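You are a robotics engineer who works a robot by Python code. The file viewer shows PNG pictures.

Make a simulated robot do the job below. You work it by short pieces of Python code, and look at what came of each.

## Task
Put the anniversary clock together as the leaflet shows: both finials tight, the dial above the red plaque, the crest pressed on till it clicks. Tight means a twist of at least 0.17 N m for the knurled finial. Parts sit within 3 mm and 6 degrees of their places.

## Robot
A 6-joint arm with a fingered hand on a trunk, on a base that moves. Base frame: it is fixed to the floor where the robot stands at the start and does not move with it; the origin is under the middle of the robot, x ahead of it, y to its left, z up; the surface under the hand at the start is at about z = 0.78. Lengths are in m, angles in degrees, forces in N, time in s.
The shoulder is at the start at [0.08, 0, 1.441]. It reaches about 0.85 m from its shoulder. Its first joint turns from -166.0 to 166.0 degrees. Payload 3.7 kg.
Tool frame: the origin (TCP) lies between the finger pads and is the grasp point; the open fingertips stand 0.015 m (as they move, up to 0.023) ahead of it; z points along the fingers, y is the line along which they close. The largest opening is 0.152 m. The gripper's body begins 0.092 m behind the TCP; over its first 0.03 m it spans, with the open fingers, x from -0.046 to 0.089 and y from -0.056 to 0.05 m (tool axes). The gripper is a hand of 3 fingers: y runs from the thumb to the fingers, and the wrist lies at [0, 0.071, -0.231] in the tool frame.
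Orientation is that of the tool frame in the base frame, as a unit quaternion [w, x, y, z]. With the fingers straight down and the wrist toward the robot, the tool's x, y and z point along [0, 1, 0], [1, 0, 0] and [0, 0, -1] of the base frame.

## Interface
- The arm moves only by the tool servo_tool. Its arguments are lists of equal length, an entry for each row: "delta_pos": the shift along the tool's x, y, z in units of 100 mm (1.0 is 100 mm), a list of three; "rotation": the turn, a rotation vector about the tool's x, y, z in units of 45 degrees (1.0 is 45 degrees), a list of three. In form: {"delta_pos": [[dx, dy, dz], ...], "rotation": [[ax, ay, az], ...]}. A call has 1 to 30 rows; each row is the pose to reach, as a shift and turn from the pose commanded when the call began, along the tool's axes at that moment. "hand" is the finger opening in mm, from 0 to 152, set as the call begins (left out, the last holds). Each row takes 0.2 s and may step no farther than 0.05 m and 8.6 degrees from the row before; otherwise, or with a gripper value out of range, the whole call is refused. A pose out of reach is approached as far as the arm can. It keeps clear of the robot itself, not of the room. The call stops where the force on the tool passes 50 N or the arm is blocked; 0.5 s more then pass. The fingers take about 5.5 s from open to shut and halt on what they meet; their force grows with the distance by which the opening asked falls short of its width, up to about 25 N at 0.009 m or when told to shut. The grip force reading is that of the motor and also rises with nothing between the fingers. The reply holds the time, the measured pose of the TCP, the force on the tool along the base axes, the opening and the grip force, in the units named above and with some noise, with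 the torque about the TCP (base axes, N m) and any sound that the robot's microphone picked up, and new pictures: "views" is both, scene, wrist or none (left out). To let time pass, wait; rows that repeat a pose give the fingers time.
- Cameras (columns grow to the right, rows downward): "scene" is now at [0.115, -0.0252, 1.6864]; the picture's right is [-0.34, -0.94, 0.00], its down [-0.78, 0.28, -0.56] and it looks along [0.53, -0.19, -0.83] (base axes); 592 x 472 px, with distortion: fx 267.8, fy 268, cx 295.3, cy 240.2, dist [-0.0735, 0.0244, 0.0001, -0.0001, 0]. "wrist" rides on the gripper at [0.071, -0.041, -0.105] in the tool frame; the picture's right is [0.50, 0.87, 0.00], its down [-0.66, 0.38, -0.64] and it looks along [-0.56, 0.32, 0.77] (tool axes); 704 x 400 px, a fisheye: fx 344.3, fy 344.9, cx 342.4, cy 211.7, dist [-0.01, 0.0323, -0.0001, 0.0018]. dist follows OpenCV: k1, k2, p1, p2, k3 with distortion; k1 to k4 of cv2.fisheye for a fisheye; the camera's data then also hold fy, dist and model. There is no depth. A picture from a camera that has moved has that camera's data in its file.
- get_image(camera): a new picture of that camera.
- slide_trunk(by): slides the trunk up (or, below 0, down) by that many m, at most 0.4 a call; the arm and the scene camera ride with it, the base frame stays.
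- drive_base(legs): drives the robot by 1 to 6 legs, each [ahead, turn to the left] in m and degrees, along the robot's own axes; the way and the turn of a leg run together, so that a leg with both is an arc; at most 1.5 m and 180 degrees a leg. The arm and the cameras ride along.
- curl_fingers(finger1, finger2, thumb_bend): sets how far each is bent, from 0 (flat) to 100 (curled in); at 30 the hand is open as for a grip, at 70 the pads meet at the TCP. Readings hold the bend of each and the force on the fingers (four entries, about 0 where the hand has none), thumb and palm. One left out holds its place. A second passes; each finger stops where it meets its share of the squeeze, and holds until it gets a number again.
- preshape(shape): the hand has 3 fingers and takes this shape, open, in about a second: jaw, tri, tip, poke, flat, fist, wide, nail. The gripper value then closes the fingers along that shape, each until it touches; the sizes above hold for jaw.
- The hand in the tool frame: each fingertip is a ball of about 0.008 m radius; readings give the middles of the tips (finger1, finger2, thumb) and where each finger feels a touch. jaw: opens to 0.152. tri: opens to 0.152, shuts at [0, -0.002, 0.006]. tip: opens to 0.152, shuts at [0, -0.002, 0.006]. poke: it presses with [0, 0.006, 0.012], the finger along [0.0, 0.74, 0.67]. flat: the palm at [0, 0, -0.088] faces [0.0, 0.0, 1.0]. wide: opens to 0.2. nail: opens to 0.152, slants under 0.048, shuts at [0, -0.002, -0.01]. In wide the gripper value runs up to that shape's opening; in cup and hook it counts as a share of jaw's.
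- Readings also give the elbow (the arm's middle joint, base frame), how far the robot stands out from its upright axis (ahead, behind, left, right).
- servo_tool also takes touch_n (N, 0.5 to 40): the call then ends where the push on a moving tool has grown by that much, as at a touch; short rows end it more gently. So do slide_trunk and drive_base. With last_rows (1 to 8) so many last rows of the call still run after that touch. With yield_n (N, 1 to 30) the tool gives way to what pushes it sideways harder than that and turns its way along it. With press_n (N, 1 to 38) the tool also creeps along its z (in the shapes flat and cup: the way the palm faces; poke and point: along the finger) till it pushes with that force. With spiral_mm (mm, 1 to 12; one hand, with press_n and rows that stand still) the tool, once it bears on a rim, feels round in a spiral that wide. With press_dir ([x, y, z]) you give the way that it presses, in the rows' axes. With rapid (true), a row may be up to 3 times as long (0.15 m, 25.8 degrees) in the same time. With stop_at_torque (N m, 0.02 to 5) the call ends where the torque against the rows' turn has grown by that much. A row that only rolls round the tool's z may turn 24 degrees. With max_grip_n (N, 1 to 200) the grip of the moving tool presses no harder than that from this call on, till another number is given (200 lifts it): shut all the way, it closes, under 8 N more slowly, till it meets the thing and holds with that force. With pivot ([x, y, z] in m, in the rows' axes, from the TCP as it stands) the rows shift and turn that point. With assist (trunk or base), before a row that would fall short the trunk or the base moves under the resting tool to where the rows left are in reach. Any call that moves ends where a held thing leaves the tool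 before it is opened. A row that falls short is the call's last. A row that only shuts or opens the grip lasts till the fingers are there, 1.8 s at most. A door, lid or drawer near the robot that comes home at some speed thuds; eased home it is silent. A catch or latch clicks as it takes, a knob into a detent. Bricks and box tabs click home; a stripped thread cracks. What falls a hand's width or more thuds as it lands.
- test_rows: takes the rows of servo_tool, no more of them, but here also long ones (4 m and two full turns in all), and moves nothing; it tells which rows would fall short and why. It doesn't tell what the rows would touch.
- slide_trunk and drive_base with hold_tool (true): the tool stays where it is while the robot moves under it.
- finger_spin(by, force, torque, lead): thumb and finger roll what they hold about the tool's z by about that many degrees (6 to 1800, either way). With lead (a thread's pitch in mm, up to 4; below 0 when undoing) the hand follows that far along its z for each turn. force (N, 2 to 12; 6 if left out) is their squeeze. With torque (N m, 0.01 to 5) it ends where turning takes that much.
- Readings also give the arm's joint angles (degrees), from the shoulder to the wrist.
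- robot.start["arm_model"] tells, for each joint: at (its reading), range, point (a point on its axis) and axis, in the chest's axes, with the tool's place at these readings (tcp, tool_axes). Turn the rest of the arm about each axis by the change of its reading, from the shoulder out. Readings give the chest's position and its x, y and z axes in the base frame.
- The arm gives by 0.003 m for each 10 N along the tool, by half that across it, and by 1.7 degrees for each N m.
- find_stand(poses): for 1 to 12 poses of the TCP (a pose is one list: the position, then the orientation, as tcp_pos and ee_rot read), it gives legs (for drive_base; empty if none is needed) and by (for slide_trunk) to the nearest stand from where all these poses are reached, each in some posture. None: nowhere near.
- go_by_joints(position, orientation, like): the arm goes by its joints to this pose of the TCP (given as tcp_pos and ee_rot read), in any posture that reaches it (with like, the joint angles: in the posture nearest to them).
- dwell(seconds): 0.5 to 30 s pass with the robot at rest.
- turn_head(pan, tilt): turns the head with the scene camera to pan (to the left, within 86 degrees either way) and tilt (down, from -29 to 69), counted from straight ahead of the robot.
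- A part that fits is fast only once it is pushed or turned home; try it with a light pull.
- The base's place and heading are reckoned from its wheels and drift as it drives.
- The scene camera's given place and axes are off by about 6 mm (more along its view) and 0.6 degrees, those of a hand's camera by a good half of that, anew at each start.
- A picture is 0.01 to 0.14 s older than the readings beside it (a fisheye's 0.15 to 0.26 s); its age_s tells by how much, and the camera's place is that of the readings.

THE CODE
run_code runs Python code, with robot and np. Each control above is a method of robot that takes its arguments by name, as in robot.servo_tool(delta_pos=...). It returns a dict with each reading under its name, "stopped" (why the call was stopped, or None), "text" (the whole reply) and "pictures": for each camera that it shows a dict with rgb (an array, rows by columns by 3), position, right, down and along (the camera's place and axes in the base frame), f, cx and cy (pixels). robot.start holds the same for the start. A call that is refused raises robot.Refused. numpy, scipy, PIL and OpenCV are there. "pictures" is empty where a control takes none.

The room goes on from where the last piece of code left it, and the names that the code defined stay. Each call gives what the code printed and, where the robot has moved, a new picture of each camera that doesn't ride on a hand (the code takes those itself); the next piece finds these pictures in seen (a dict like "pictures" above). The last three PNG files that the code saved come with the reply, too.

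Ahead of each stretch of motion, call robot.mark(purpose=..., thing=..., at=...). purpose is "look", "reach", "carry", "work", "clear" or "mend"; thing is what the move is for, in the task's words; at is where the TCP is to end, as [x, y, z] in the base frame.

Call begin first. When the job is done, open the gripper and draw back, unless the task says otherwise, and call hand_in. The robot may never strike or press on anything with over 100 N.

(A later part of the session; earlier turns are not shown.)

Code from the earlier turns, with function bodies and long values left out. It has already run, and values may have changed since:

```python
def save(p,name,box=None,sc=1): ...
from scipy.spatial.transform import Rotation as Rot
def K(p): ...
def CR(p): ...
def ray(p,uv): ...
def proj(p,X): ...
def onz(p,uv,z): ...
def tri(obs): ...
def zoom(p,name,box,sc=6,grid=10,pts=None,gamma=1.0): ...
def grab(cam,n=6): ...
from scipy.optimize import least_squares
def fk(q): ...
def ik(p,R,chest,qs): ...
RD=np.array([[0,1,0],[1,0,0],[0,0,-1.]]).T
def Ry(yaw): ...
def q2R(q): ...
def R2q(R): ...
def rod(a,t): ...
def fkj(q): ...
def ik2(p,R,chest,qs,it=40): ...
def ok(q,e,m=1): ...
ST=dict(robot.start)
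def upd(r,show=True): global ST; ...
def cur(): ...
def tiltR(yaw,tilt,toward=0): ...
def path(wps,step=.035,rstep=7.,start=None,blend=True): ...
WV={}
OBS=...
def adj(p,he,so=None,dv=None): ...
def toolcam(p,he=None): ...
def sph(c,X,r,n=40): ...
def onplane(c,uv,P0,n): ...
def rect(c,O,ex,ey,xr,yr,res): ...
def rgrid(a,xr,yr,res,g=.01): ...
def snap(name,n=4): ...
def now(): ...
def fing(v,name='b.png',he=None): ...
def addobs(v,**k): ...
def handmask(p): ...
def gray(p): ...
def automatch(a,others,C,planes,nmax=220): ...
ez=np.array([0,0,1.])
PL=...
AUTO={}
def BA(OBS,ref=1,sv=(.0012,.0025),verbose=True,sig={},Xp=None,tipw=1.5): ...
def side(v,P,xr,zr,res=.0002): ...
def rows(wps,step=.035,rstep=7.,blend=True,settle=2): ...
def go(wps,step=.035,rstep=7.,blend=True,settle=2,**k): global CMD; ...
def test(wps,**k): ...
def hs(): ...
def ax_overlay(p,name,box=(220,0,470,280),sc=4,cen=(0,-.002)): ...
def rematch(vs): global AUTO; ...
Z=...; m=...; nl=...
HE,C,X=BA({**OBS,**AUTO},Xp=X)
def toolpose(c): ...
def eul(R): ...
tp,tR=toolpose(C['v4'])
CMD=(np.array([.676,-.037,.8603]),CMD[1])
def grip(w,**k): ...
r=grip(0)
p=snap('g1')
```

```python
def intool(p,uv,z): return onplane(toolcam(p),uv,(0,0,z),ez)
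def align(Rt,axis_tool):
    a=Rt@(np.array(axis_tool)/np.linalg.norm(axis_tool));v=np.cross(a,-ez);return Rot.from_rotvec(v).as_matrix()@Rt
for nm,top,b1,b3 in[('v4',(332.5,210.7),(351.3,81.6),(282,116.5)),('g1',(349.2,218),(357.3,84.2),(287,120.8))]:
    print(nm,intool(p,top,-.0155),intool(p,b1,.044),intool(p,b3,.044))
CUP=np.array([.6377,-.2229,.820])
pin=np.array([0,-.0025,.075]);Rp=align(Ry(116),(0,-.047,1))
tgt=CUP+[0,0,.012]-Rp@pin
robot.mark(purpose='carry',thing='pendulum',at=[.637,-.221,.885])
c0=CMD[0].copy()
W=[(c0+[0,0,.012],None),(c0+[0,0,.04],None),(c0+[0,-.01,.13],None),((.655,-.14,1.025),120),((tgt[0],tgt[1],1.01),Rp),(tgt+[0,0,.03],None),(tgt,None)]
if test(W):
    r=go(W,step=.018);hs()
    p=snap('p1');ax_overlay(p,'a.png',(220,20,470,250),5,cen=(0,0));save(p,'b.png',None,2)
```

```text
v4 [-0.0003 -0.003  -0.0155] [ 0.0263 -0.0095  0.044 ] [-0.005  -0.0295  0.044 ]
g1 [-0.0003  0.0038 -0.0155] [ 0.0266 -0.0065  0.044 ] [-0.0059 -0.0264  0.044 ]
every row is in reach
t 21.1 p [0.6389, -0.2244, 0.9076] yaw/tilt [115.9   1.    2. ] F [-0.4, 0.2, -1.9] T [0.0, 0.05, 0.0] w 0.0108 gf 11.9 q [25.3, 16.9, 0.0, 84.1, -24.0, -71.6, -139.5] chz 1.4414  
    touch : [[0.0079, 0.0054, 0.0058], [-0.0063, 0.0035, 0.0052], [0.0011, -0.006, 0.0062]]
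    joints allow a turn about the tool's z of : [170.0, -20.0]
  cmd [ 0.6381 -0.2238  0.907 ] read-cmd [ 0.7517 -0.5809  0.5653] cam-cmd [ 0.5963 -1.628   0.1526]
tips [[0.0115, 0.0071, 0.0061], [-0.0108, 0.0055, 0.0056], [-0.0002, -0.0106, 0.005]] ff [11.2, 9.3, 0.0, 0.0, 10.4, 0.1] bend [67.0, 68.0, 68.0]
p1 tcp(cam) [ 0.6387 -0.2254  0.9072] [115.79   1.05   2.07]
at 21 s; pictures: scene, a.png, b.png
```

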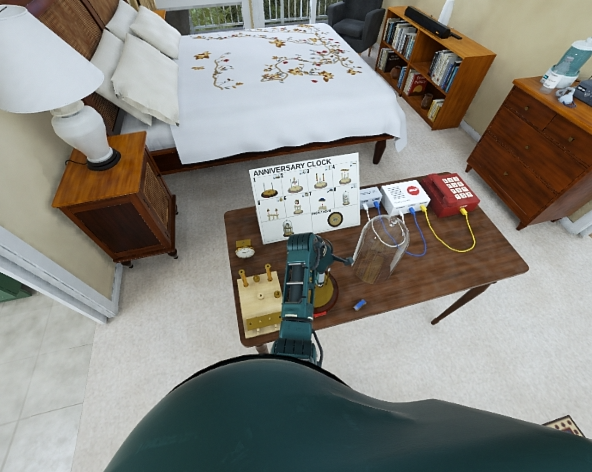

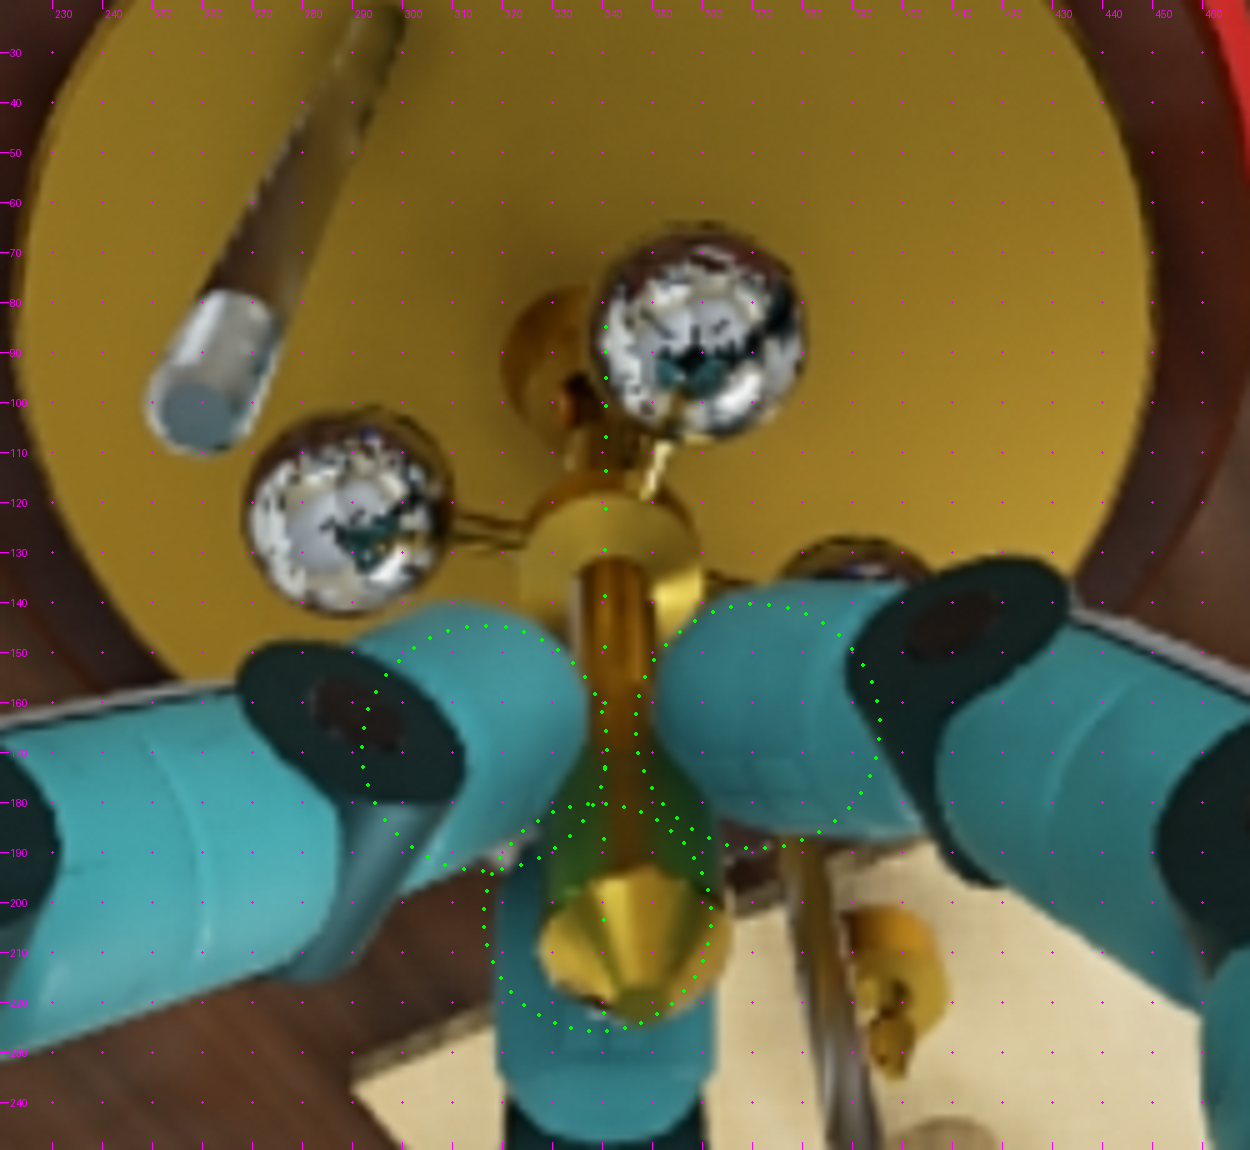

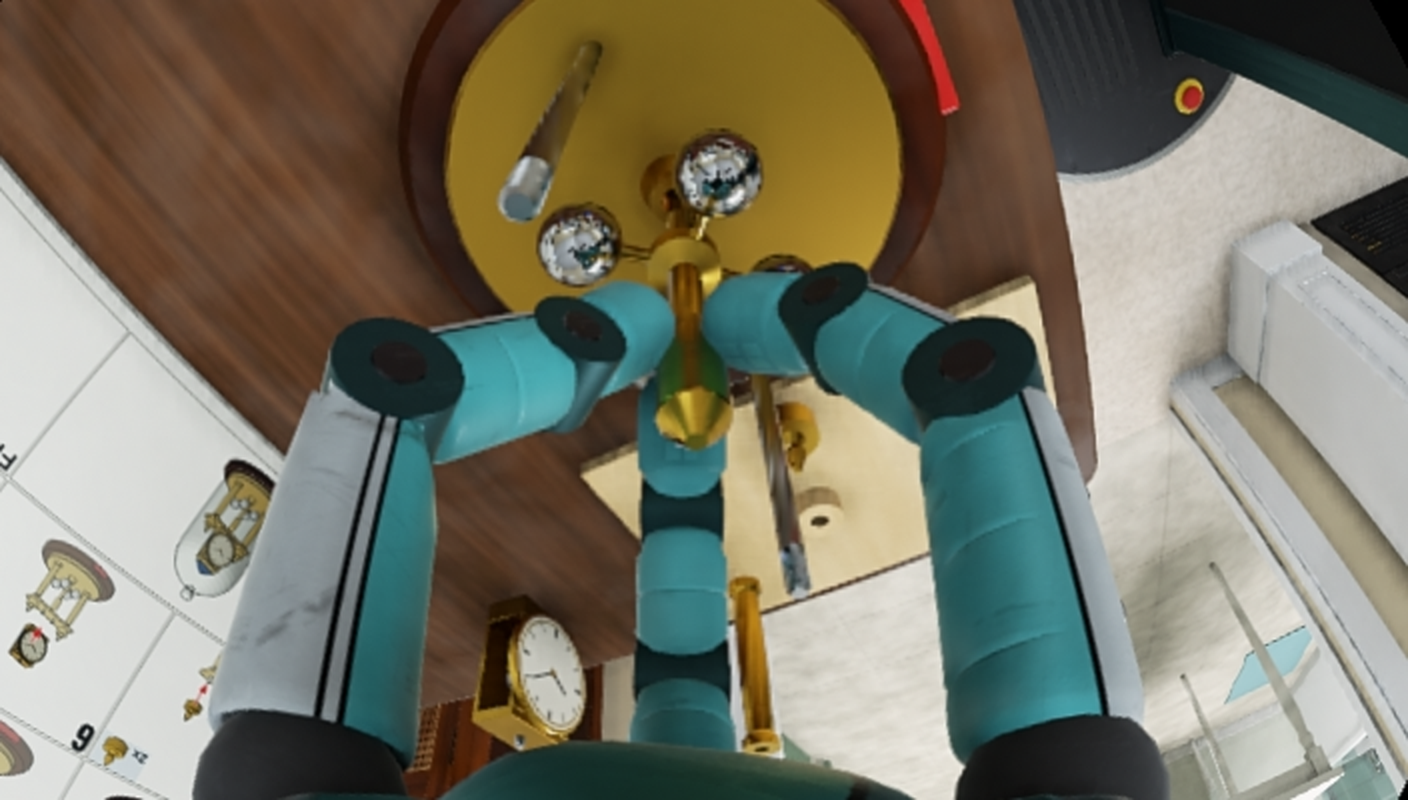

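```python
addobs('p1',rodRtop=(259.3,102.3),rodRbot=(295,26.5),trayFR=(289.5,236.3),stud=(260.5,371.5))
rematch(['p1']);HE,C,X=BA({**OBS,**AUTO},verbose=False);HE,C,X=BA({**OBS,**AUTO},Xp=X)
def circ(c,P,r,n=40,R=np.eye(3)):
    t=np.linspace(0,2*np.pi,n,endpoint=False);return proj(c,np.array(P)+r*np.c_[np.cos(t),np.sin(t),0*t]@R.T)
from scipy.ndimage import map_coordinates
def edges(c,uv,nrm,w=4,chan=None):
    a=np.asarray(c['rgb']).astype(float);s=np.arange(-w,w+.01,.25);G=uv[:,None,:]+nrm[:,None,:]*s[None,:,None]
    V=np.stack([map_coordinates(a[...,k],[G[...,1],G[...,0]],order=3,mode='nearest') for k in range(3)],-1)
    g=np.linalg.norm(V[:,2:]-V[:,:-2],axis=2)*2 if chan is None else (V[:,2:]-V[:,:-2])@chan*2
    j=np.clip(g.argmax(1),1,g.shape[1]-2);i=np.arange(len(j));den=g[i,j-1]-2*g[i,j]+g[i,j+1];o=np.clip(.5*(g[i,j-1]-g[i,j+1])/np.where(abs(den)<1e-6,-1,den),-1,1)
    return uv+nrm*(s[j+1]+o*.25)[:,None],g[i,j]
def circ_edges(c,P,r,w=4,n=90,thr=12,chan=None,R=np.eye(3),mask=True):
    uv=circ(c,P,r,n,R);t=np.roll(uv,-1,0)-np.roll(uv,1,0);nr=np.c_[t[:,1],-t[:,0]];nr/=np.linalg.norm(nr,axis=1)[:,None]
    if np.mean(np.sum(nr*(uv-uv.mean(0)),1))<0:nr=-nr
    e,g=edges(c,uv,nr,w,chan);k=(g>thr)&(e[:,0]>2)&(e[:,0]<701)&(e[:,1]>2)&(e[:,1]<397);e=e[k]
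    if mask: m=handmask(c);e=e[m[e[:,1].astype(int),e[:,0].astype(int)]==0]
    return e
def fitcirc(E,P,r,fixz=False,fixr=False):
    def f(x):
        z=P[2] if fixz else x[2];rr=r if fixr else x[3]
        return np.concatenate([np.linalg.norm(onz(c,e,z).reshape(-1,3)[:,:2]-x[:2],axis=1)-rr for c,e in E])*1e3
    s=least_squares(f,np.r_[P,r],loss='cauchy',f_scale=.2,x_scale=1e-3);return s.x,round(float(np.median(abs(s.fun))),3),len(s.fun)
E=[(C[v],circ_edges(C[v],(.6377,-.223,.808),.072,w=6,chan=np.array([-.6,-.8,0]))) for v in('w0','l0','v1','v2','p1')]
D=fitcirc(E,(.6377,-.223,.808),.072);print(D)
for e in E: print(fitcirc([e],D[0][:3],D[0][3],True,True))
c=C['p1'];tp,tR=toolpose(c);print(tp,eul(tR))
zoom(c,'a.png',(240,55,410,150),9,gamma=.6,pts=np.vstack([circ(c,(*D[0][:2],X['cup'][2]),.004,16),circ(c,(*D[0][:2],X['cup'][2]),.009,24)]))
zoom(c,'b.png',(310,180,440,310),9,gamma=.8)
```

```text
695
he mm [0.4575 5.2174 1.2875] +- [0.3528 0.3132 0.5763] deg [0.1372 0.05   0.116 ] +- [0.0716 0.1182 0.1131] stands [-2.8399  0.3936  0.7627] floor 0 0 table 0
  l0 280 med 0.08 [-0.68  0.8  -1.43] [-0.018 -0.132  0.004]
  l1 285 med 0.08 [ 0.83 -1.3  -3.79] [ 0.232 -0.053 -0.056]
  p1 235 med 0.06 [-0.11  1.07 -1.16] [ 0.027 -0.043  0.09 ]
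  v1 358 med 0.09 [-1.88  0.69  0.86] [-0.012 -0.047  0.084]
  v2 324 med 0.07 [0.05 0.51 0.6 ] [-0.401  0.16  -0.266]
  v3 312 med 0.06 [ 0.84 -2.66  2.84] [ 0.031 -0.017  0.084]
  v4 242 med 0.06 [ 0.42  1.64 -0.43] [0.121 0.007 0.12 ]
  w0 195 med 0.06 [ 0.52 -0.78  2.51] [-0.043  0.115 -0.005]
he mm [0.4438 5.3176 1.1578] +- [0.3479 0.3011 0.5696] deg [0.1759 0.0676 0.1005] +- [0.0604 0.1151 0.108 ] stands [-1.6605  0.7571  0.812 ] floor 214 -0.002554225060738895 table 0.7757566571072994
  l0 280 med 0.08 [-0.63  0.45 -1.41] [-0.047 -0.118  0.004]
  l1 285 med 0.08 [ 1.04 -1.18 -3.97] [ 0.204 -0.047 -0.054]
  p1 235 med 0.06 [ 0.04  1.55 -0.64] [ 0.025 -0.022  0.089]
  v1 358 med 0.09 [-1.81  1.2   0.8 ] [-0.02  -0.032  0.084]
  v2 324 med 0.07 [-0.06  0.47  0.59] [-0.399  0.186 -0.265]
  v3 312 med 0.07 [ 0.67 -3.16  3.08] [0.032 0.009 0.084]
  v4 242 med 0.06 [0.21 1.06 0.18] [0.123 0.032 0.122]
  w0 195 med 0.06 [ 0.53 -0.41  1.8 ] [-0.105  0.112 -0.009]
cup [ 0.6376 -0.2234  0.8197] {'w0': [0.1, -0.2], 'l0': [-0.4, -0.1], 'v1': [0.0, 0.2]}
rodRbot [ 0.6334 -0.2726  0.8062] {'w0': [0.6, 0.1], 'l0': [0.8, -0.1], 'p1': [-0.1, -0.6]}
rodRtop [ 0.6321 -0.2731  0.927 ] {'w0': [0.4, -0.9], 'l0': [-0.4, -0.1], 'p1': [-0.2, 0.0]}
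rodLtop [ 0.6432 -0.173   0.9261] {'l0': [-0.5, -0.6], 'v1': [0.6, 0.5], 'v2': [-0.4, -0.1]}
rodLbot [ 0.6426 -0.173   0.808 ] {'l0': [-0.1, -0.0], 'v1': [0.0, 0.1]}
colRtop [ 0.7325 -0.0919  0.8846] {'l0': [-0.2, 0.3], 'v1': [0.0, -0.0], 'v2': [-0.1, -0.2], 'v3': [0.2, 0.1]}
colLtop [ 0.7424 -0.0016  0.8845] {'v1': [0.1, 0.2], 'v2': [0.5, 0.3], 'v3': [-0.1, 0.2], 'v4': [-0.3, -0.4]}
b1 [ 0.6598 -0.0604  0.8167] {'l0': [-0.5, 0.0], 'v1': [0.0, -0.3], 'v2': [0.4, 0.4], 'v3': [0.2, 0.2], 'v4': [-0.3, -0.1]}
b2 [ 0.6576 -0.0231  0.8163] {'l0': [-0.1, 0.1], 'v1': [-0.1, 0.1], 'v3': [-0.3, 0.2], 'v4': [0.3, -0.2]}
b3 [ 0.6972 -0.0577  0.8154] {'l0': [-0.4, 0.5], 'v1': [-0.2, -0.4], 'v2': [0.1, -0.6], 'v3': [0.1, -0.3], 'v4': [0.2, 0.7]}
b4 [ 0.6964 -0.0185  0.8122] {'l0': [0.1, 0.0], 'v1': [-0.6, 0.3], 'v2': [0.5, -0.2]}
trayFR [ 0.7599 -0.1249  0.7822] {'l0': [0.0, -0.6], 'v1': [0.3, 0.6], 'v2': [-0.4, 0.3], 'v3': [0.8, -0.2], 'v4': [-0.5, -0.1], 'p1': [-0.4, -0.1]}
trayNR [ 0.5391 -0.1021  0.7845] {'v1': [-0.0, 0.0], 'v2': [0.0, 0.0]}
trayFL [0.7753 0.0254 0.7827] {'v1': [-0.2, 0.1], 'v2': [0.2, -0.1]}
plc [ 0.56   -0.0932  0.801 ] {'v1': [0.2, -0.0], 'v2': [-0.2, -0.0]}
stud [ 0.8736 -0.0371  0.8615] {'l0': [0.1, 0.2], 'v2': [0.4, 0.2], 'v4': [-0.1, -0.2], 'p1': [-0.3, -0.0]}
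leafBL [ 0.8958 -0.1128  0.7789] {'w0': [-0.0, -0.2], 'l0': [0.0, 0.3], 'v1': [-0.1, -0.1], 'l1': [-0.2, 0.2], 'v3': [0.4, -0.3], 'v4': [-0.1, 0.3]}
pendtop [ 0.6774 -0.04    0.8758] {'v1': [0.4, 0.8], 'v2': [0.7, 1.6], 'v3': [0.1, 0.3], 'v4': [-0.4, -1.2]}
fin1tip [ 0.6629 -0.0977  0.8163] {'l0': [0.1, 0.1], 'v1': [-0.0, -0.1]}
(array([ 0.6378, -0.2231,  0.8062,  0.0737]), 0.334, 188)
(array([ 0.6381, -0.2239,  0.8062,  0.0737]), 0.185, 32)
(array([ 0.6377, -0.2227,  0.8062,  0.0737]), 0.303, 48)
(array([ 0.6378, -0.223 ,  0.8062,  0.0737]), 0.225, 54)
(array([ 0.6376, -0.2233,  0.8062,  0.0737]), 0.085, 18)
(array([ 0.6389, -0.2222,  0.8062,  0.0737]), 0.343, 36)
[ 0.6387 -0.2238  0.9066] [115.88   1.03   2.09]
at 21 s; pictures: a.png, b.png
```

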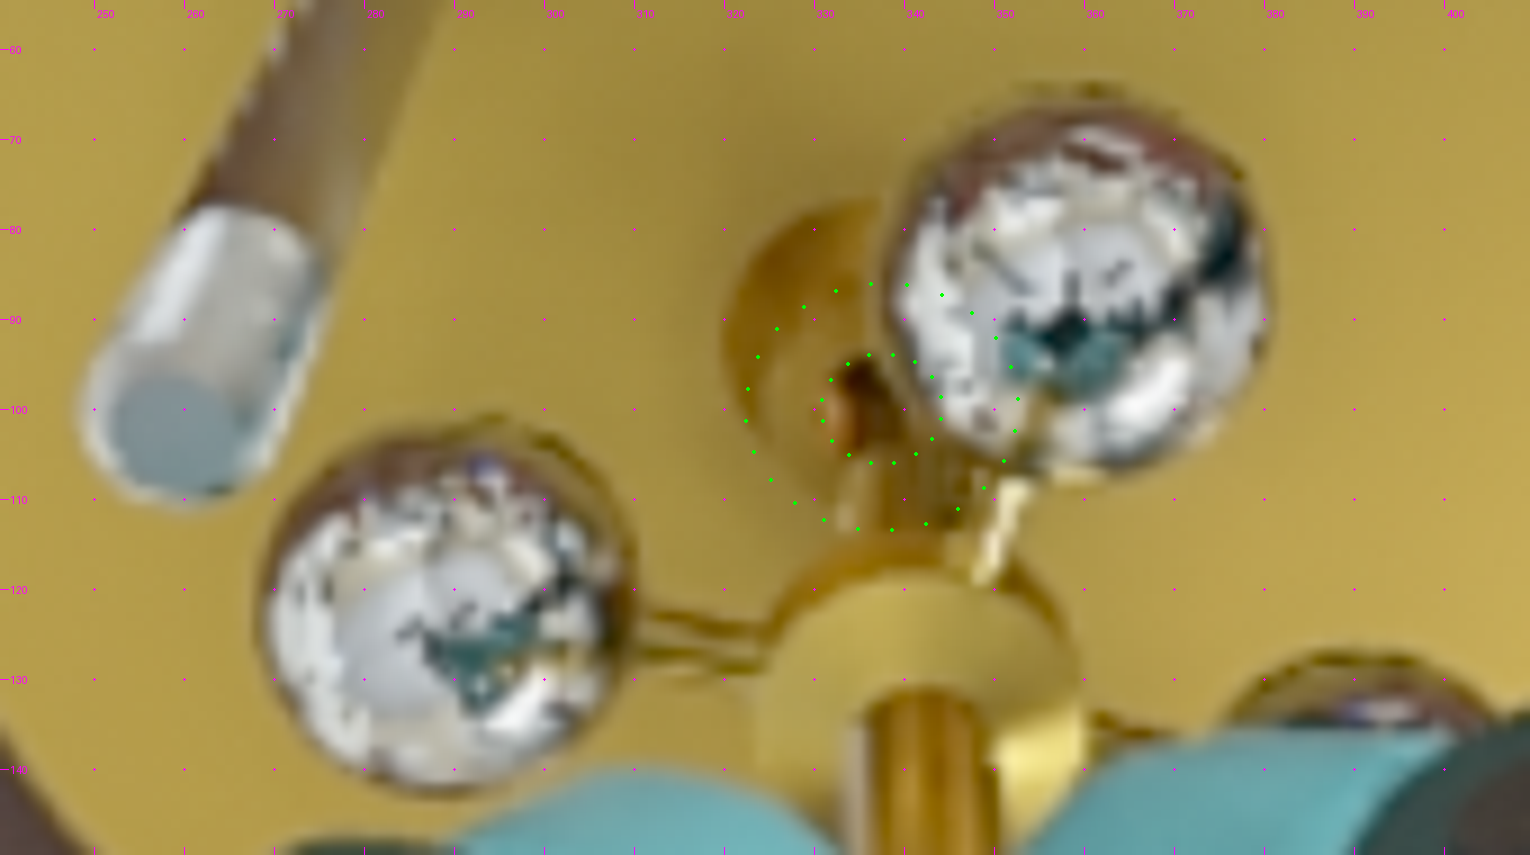

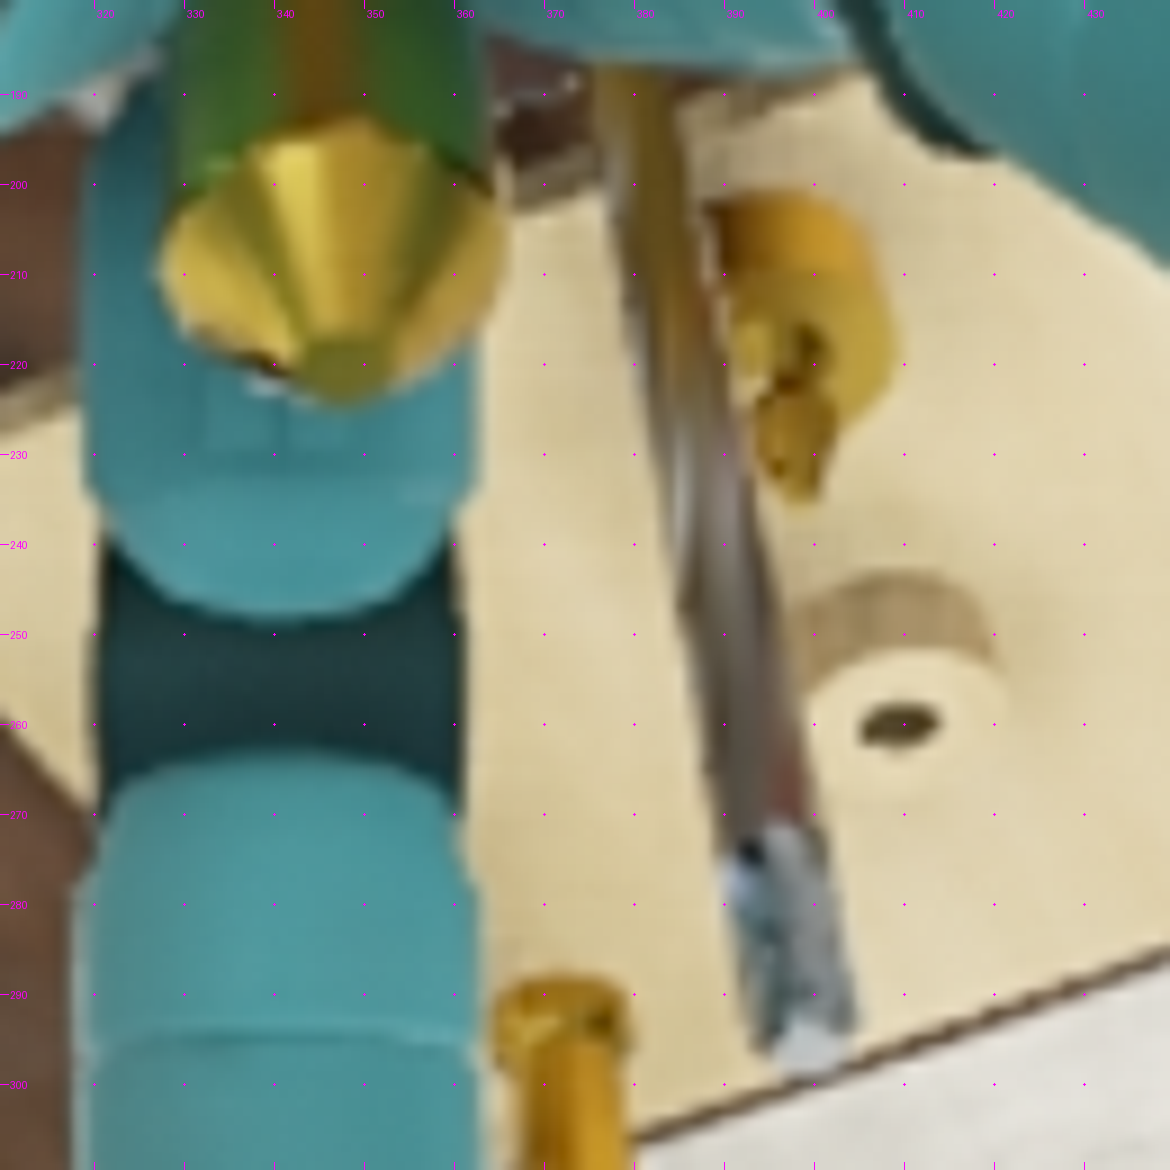

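```python
def pendfit(o,prior=True):
    tc=toolcam(WV['p1'])
    def mdl(x):
        R=Rot.from_rotvec(x[3:6]).as_matrix();a=np.radians(-14)
        M=dict(top=(0,0,0),b1=(.0264*np.cos(a),.0264*np.sin(a),.0595),b3=(.0264*np.sin(a),-.0264*np.cos(a),.0595),b2=(-.0264*np.sin(a),.0264*np.cos(a),.0595),tip=(0,0,.091),g=(0,0,.021))
        return {k:x[:3]+R@np.array(v) for k,v in M.items()},R
    def f(x):
        M,R=mdl(x);return np.r_[np.concatenate([(proj(tc,M[k])-o[k])/.4 for k in o]),(x[2]+.0158)/.001]
    s=least_squares(f,np.r_[0,0,-.0155,0,0,0],x_scale=1e-3);M,R=mdl(s.x);print(np.round(s.fun,1),'top',M['top'],'g',M['g'],'tip',M['tip'],'axis',R[:,2],'tip px',proj(tc,M['tip']));return M,R
pendfit(dict(top=(332.5,210.7),b1=(351.3,81.6),b2=(385,145),b3=(282,116.5)))
pendfit(dict(top=(349.2,218),b1=(357,83),b3=(287.5,119.5)))
M,Rm=pendfit(dict(top=(347.7,220.7),b1=(359,86.3),b3=(289,122.2),b2=(390.5,146.8)))
print('tip',tp+tR@M['tip'],'axis',tR@Rm[:,2],'cup',onz(c,(337.3,99.8),.8197), 'b1 dir',np.degrees(np.arctan2(*(tR@(M['b3']-M['b1']))[[1,0]])))
print(onz(c,(339.3,110.5),(tp+tR@M['tip'])[2]), 'holder',[onz(c,(409.6,260),z) for z in(.795,.8)])
```

```text
[-0.2 -0.1  0.9  0.3 -0.  -0.6 -0.7  0.5  0.2] top [-0.0002 -0.003  -0.0156] g [ 0.0001 -0.0033  0.0054] tip [ 0.0012 -0.0042  0.0754] axis [ 0.0145 -0.0135  0.9998] tip px [335.2242 104.9701]
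[-0.1 -0.   0.4 -0.3 -0.4  0.4  0.6] top [-0.0005  0.0039 -0.0152] g [0.0003 0.0022 0.0057] tip [ 0.0031 -0.0037  0.0754] axis [ 0.0395 -0.0834  0.9957] tip px [337.8156 102.634 ]
[ 0.2 -0.1 -0.6  1.  -0.8 -1.   1.2  0.1  0.7] top [-0.0018  0.0041 -0.0151] g [-0.001   0.0027  0.0058] tip [ 0.0017 -0.0019  0.0756] axis [ 0.0387 -0.0666  0.997 ] tip px [339.275  105.9496]
tip [ 0.6367 -0.2235  0.831 ] axis [-0.0237 -0.0404 -0.9989] cup [ 0.6378 -0.2233  0.8197] b1 dir -6.345297465921839
[ 0.6383 -0.2211  0.831 ] holder [array([ 0.6776, -0.0391,  0.795 ]), array([ 0.6757, -0.0449,  0.8   ])]
at 21 s; pictures: none, as the robot has not moved
```

```python
tipw=np.array([.6371,-.2230,.831]);tipt=tR.T@(tipw-tp)
dR=Rot.from_rotvec(.85*np.cross(tR@Rm[:,2],-ez)).as_matrix()
def shift(tp,tR,pt_tool,goal,dR=np.eye(3)):
    new=np.array(goal)-dR@tR@pt_tool
    return CMD[0]+new-tp,dR@CMD[1]
a=shift(tp,tR,tipt,(.6377,-.2233,.825),dR);b=shift(tp,tR,tipt,(.6377,-.2233,.801),dR)
r=go([a,b],step=.003,rstep=1.2,blend=False,touch_n=3,settle=1);hs()
p=snap('p2');zoom(p,'a.png',(240,55,420,250),6,gamma=.7)
```

```text
t 23.9 p [0.6383, -0.2289, 0.8851] yaw/tilt [115.9  -0.1   4.1] F [0.3, -0.1, -1.5] T [0.02, -0.04, 0.02] w 0.0112 gf 11.2 q [27.3, 16.9, 0.0, 79.4, -21.4, -66.5, -139.1] chz 1.442 STOP stopped in row 11: the force on the tool changed by as much as was asked; the commanded pose now lies on the row's line, as far along as the tool got
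    touch : [[0.0072, 0.0054, 0.0056], [-0.006, 0.0034, 0.0051], [-0.0006, -0.0049, 0.0052]]
    joints allow a turn about the tool's z of : [110.0, -20.0]
    stopped in row 11 : the force on the tool changed by as much as was asked; the commanded pose now lies on the row's line, as far along as the tool got
  (commanded pose unsure)
  cmd [ 0.6372 -0.2267  0.877 ] read-cmd [ 1.0713 -2.1843  8.1196] cam-cmd [ 0.4363 -1.4608  6.3928]
tips [[0.0115, 0.0071, 0.0061], [-0.0108, 0.0055, 0.0056], [-0.0002, -0.0106, 0.005]] ff [11.6, 9.6, 0.0, 0.1, 10.5, 0.0] bend [67.0, 68.0, 68.0]
p2 tcp(cam) [ 0.6377 -0.2282  0.8834] [115.96   0.     4.21]
at 24 s; pictures: scene, a.png
```

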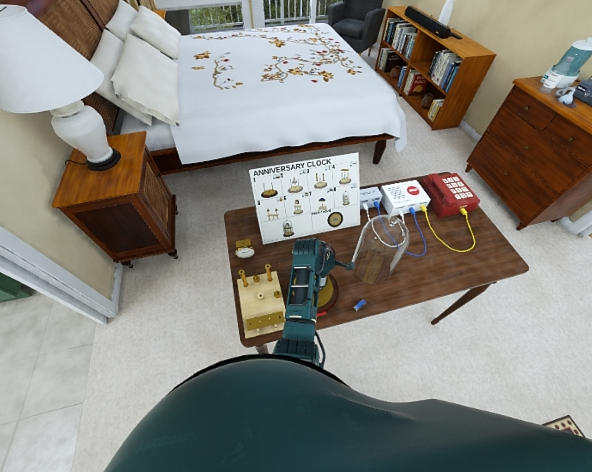

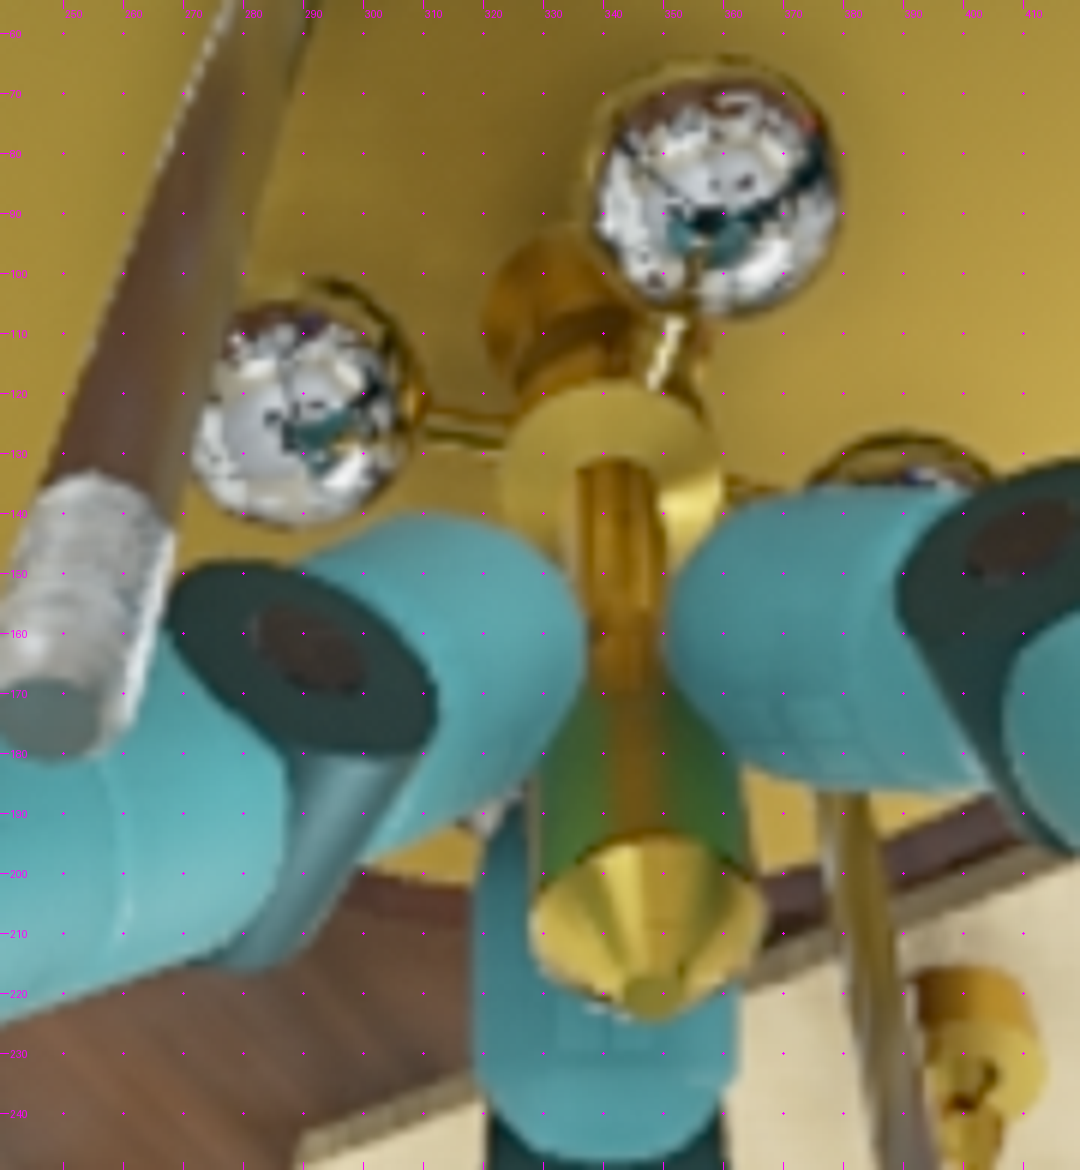

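```python
def setz(z=None):
    global CMD
    CMD=(np.array([CMD[0][0],CMD[0][1],z or (cur()[0][2]+now()[0][2])/2-.0003]),CMD[1]);print('cmd z',CMD[0][2])
setz()
robot.mark(purpose='clear',thing='pendulum',at=[.638,-.226,.96])
grip(30)
p=snap('p3');zoom(p,'a.png',(240,55,420,250),5,gamma=.7)
r=go([(CMD[0]+[0,0,.04],None),((.645,-.222,.96),113)],step=.025,hand=38,settle=0)
GC=np.array([.0002,.0012,0])
g=np.array([*X['colRtop'][:2],.860])-Ry(110)@GC
robot.mark(purpose='reach',thing='column',at=g.tolist())
r=go([((.69,-.16,.965),None),(g+[0,0,.07],110),(g+[0,0,.04],None),(g,None)],step=.025);hs()
p=snap('c1');ax_overlay(p,'b.png',(220,50,470,280),5,cen=GC)
```

```text
cmd z 0.8839366135201523
t 25.1 p [0.6386, -0.228, 0.8841] yaw/tilt [115.8  -0.1   4. ] F [0.8, -0.3, 0.8] T [-0.01, 0.0, 0.03] w 0.0311 gf 0.0 q [27.1, 16.9, 0.0, 79.3, -21.5, -66.4, -138.9] chz 1.442  
    mean force : [-0.08, -0.16, -0.07]
    joints allow a turn about the tool's z of : [110.0, -20.0]
tips [[0.0201, 0.0122, 0.0059], [-0.0193, 0.012, 0.0062], [0.0002, -0.0233, 0.0053]] ff [0.0, 0.0, 0.1, 0.0, 0.1, 0.0] bend [62.0, 62.0, 62.0]
p3 tcp(cam) [ 0.6382 -0.227   0.884 ] [115.9   -0.14   4.2 ]
t 26.6 p [0.6471, -0.2216, 0.9594] yaw/tilt [113.1  -0.3   0.1] F [1.6, -0.2, -0.1] T [-0.01, -0.01, -0.03] w 0.0393 gf 0.0 q [23.3, 17.9, 0.0, 93.6, -26.6, -81.0, -139.3] chz 1.4411  
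    joints allow a turn about the tool's z of : [70.0, -30.0]
  cmd [ 0.645 -0.222  0.96 ] read-cmd [ 2.1  0.4 -0.6] cam-cmd [1.8307 2.091  0.3667]
t 29.4 p [0.7351, -0.0944, 0.8591] yaw/tilt [110.    0.1  -0.2] F [-0.4, 0.5, -0.1] T [0.01, 0.02, 0.01] w 0.0393 gf 0.0 q [3.3, 30.7, 0.0, 50.1, -39.9, -68.2, -102.3] chz 1.4411  
    joints allow a turn about the tool's z of : [30.0, -50.0]
  cmd [ 0.7331 -0.0929  0.86  ] read-cmd [ 1.9761 -1.4781 -0.9   ] cam-cmd [ 1.4386 -0.7016 -0.9617]
tips [[0.0232, 0.0141, 0.0055], [-0.0228, 0.0134, 0.0058], [0.0, -0.028, 0.0061]] ff [0.0, 0.0, 0.0, 0.1, 0.0, 0.0] bend [60.0, 60.0, 59.0]
c1 tcp(cam) [ 0.7346 -0.0936  0.859 ] [110.02   0.16  -0.28]
at 29 s; pictures: scene, a.png, b.png
```

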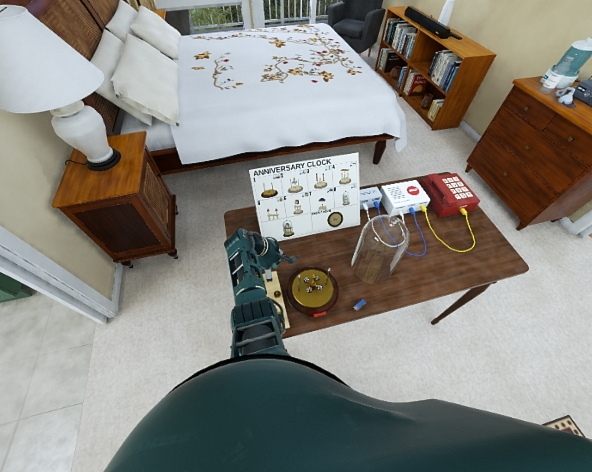

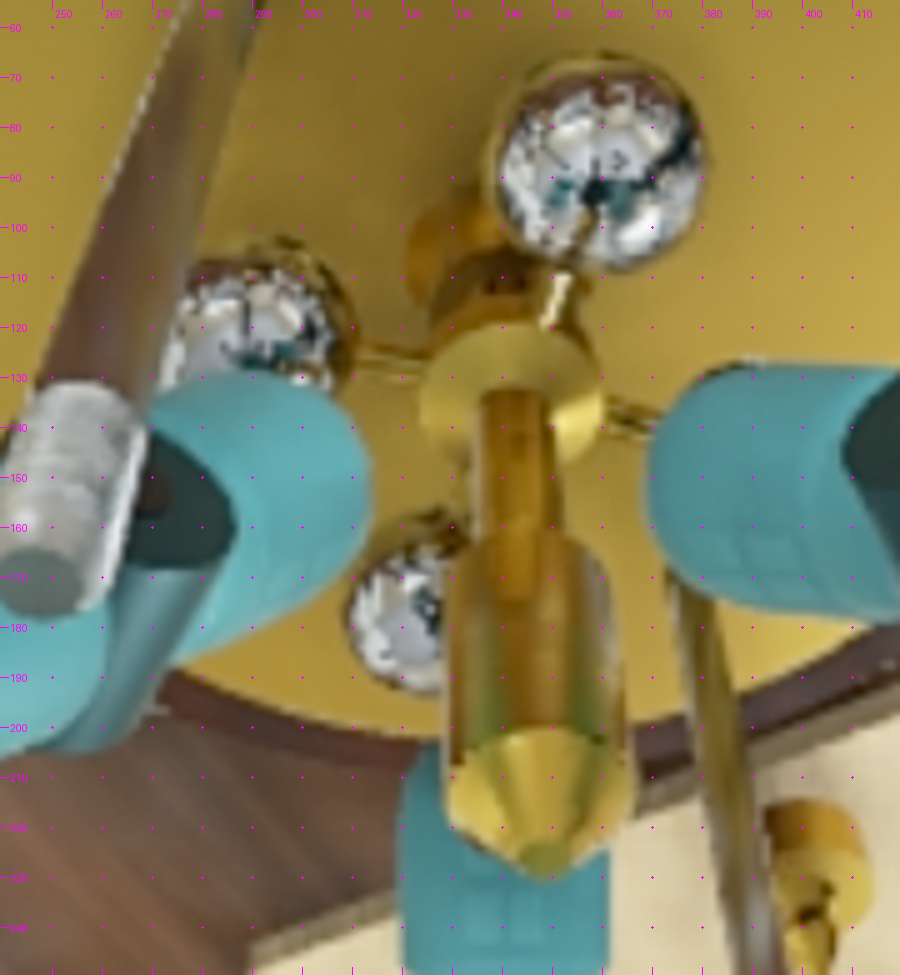

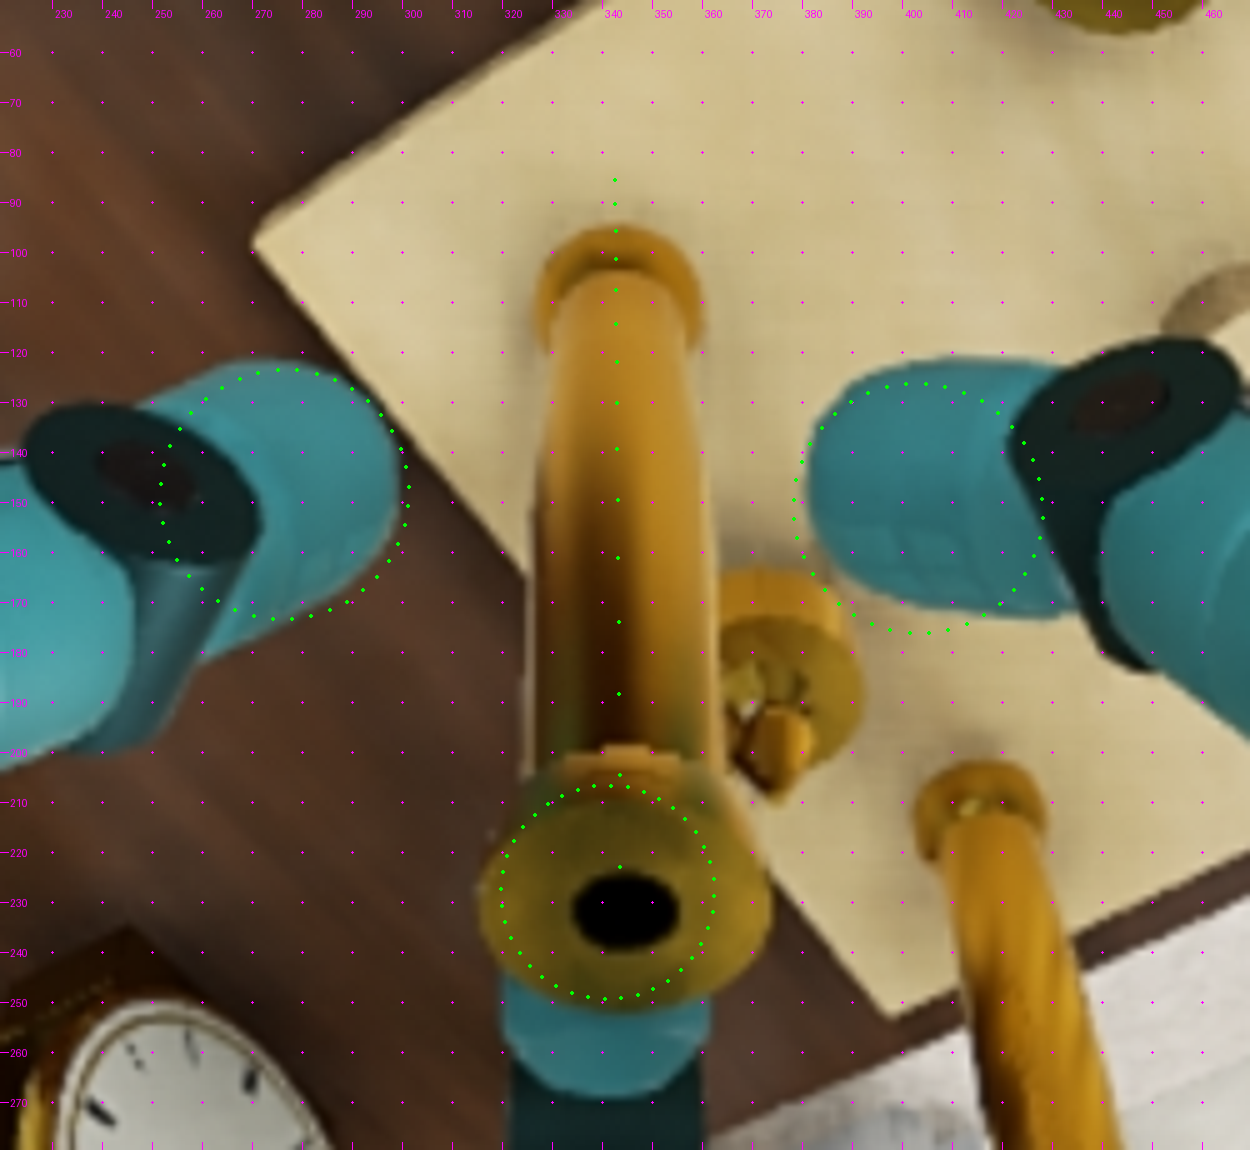

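```python
tc=toolcam(p)
print(intool(p,[(344.6,231.7),(315.3,230),(374,230),(334,231.7),(355.3,231.7)],-.0253),intool(p,[(343.3,109.8),(326.7,110),(360,110),(343.3,94.5)],.0765))
r=grip(0,max_grip_n=6)
if min(ST['finger forces'][i] for i in(0,1,4))<2: r=grip(0)
p=snap('c2');ax_overlay(p,'b.png',(220,50,470,280),5,cen=GC)
```

```text
[[ 0.0012  0.001  -0.0253]
 [-0.003  -0.0076 -0.0253]
 [ 0.0066  0.0089 -0.0253]
 [-0.0006 -0.002  -0.0253]
 [ 0.0029  0.004  -0.0253]] [[ 0.0004  0.0015  0.0765]
 [-0.0044 -0.0067  0.0765]
 [ 0.0051  0.0098  0.0765]
 [ 0.0086 -0.0033  0.0765]]
t 31.5 p [0.7355, -0.0949, 0.8594] yaw/tilt [110.    0.2  -0.4] F [0.6, 0.0, -0.3] T [0.02, 0.01, 0.02] w 0.0129 gf 4.3 q [3.3, 30.7, 0.0, 50.1, -39.9, -68.2, -102.3] chz 1.4411  
    mean force : [0.03, 0.04, 0.16]
    touch : [[0.0073, 0.0022, 0.0059], [-0.0055, 0.0018, 0.0057], [0.0003, -0.0077, 0.0047]]
    joints allow a turn about the tool's z of : [30.0, -50.0]
tips [[0.0108, 0.0067, 0.0056], [-0.0103, 0.0052, 0.0059], [0.0004, -0.0157, 0.0057]] ff [3.4, 3.3, 0.0, 0.0, 3.5, 0.0] bend [68.0, 68.0, 66.0]
c2 tcp(cam) [ 0.7331 -0.0942  0.8579] [109.99   0.22  -0.33]
at 31 s; pictures: scene, b.png
```

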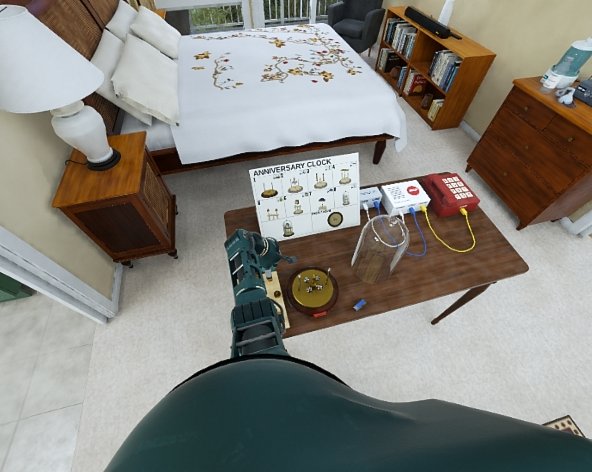

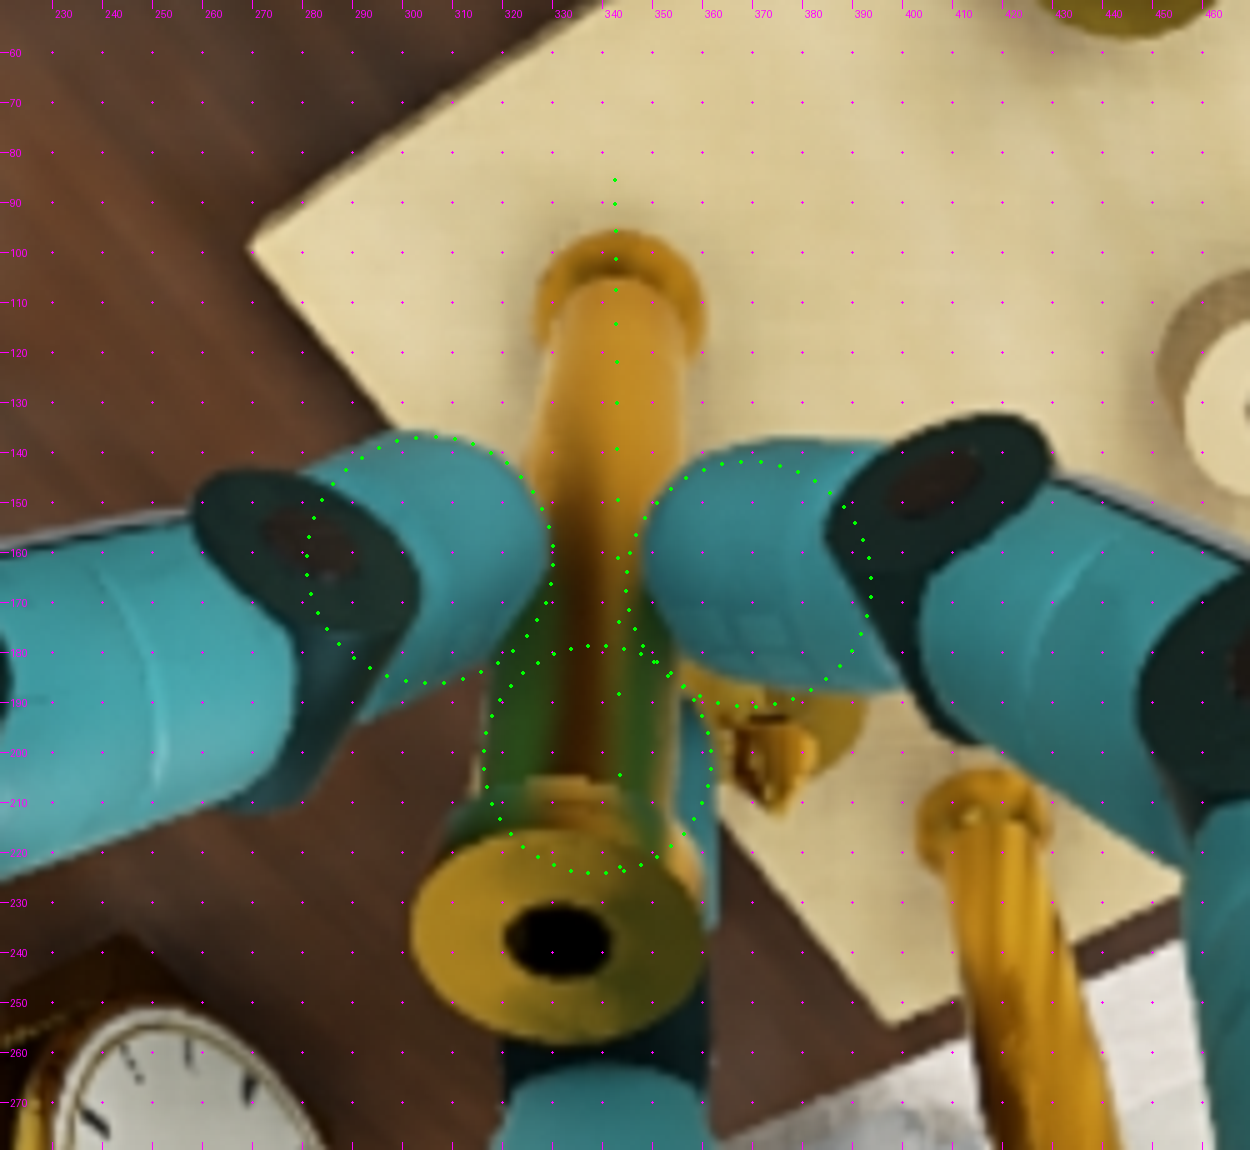

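```python
top=intool(p,(331.2,238),-.026);bot=intool(p,(343.7,110.8),.076);print(top,bot)
RODR=np.array([.6323,-.2731,.927]);RODL=np.array([.643,-.1733,.927])
Rc=align(Ry(102),bot-top);tgt=RODR+[0,0,.033]-Rc@bot
robot.mark(purpose='carry',thing='column',at=[.632,-.273,.884])
c0=CMD[0].copy();W=[(c0+[0,0,.02],None),(c0+[0,-.01,.10],None),((.70,-.19,1.03),None),(tgt,Rc)]
W[2]=(W[2][0],Rc)
if test(W):
    r=go(W,step=.025,hand=0,max_grip_n=12,settle=3);hs()
    p=snap('c3');zoom(p,'a.png',(290,60,400,270),7,gamma=.8);save(p,'b.png',None,2)
```

```text
[-0.0029 -0.0017 -0.026 ] [0.0002 0.0019 0.076 ]
every row is in reach
t 35.6 p [0.632, -0.2739, 1.0375] yaw/tilt [102.1  -2.2  -2.1] F [-0.6, -0.7, -1.3] T [0.03, 0.0, -0.01] w 0.0117 gf 11.7 q [29.1, 23.7, 0.0, 101.1, -29.5, -92.5, -140.6] chz 1.4411  
    mean force : [-0.23, -0.21, -1.36]
    touch : [[0.0058, 0.0015, 0.0058], [-0.0054, 0.0017, 0.006], [-0.0004, -0.0087, 0.005]]
    joints allow a turn about the tool's z of : [40.0, -30.0]
  cmd [ 0.63   -0.2728  1.036 ] read-cmd [ 1.9634 -1.1404  1.5116] cam-cmd [ 2.0105 -0.4324  1.64  ]
tips [[0.0095, 0.0057, 0.0064], [-0.0097, 0.0063, 0.0045], [0.0002, -0.0138, 0.0056]] ff [9.7, 9.9, 0.0, 0.1, 11.8, 0.1] bend [68.0, 69.0, 66.0]
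c3 tcp(cam) [ 0.632  -0.2732  1.0376] [102.04  -2.14  -1.86]
at 36 s; pictures: scene, a.png, b.png
```

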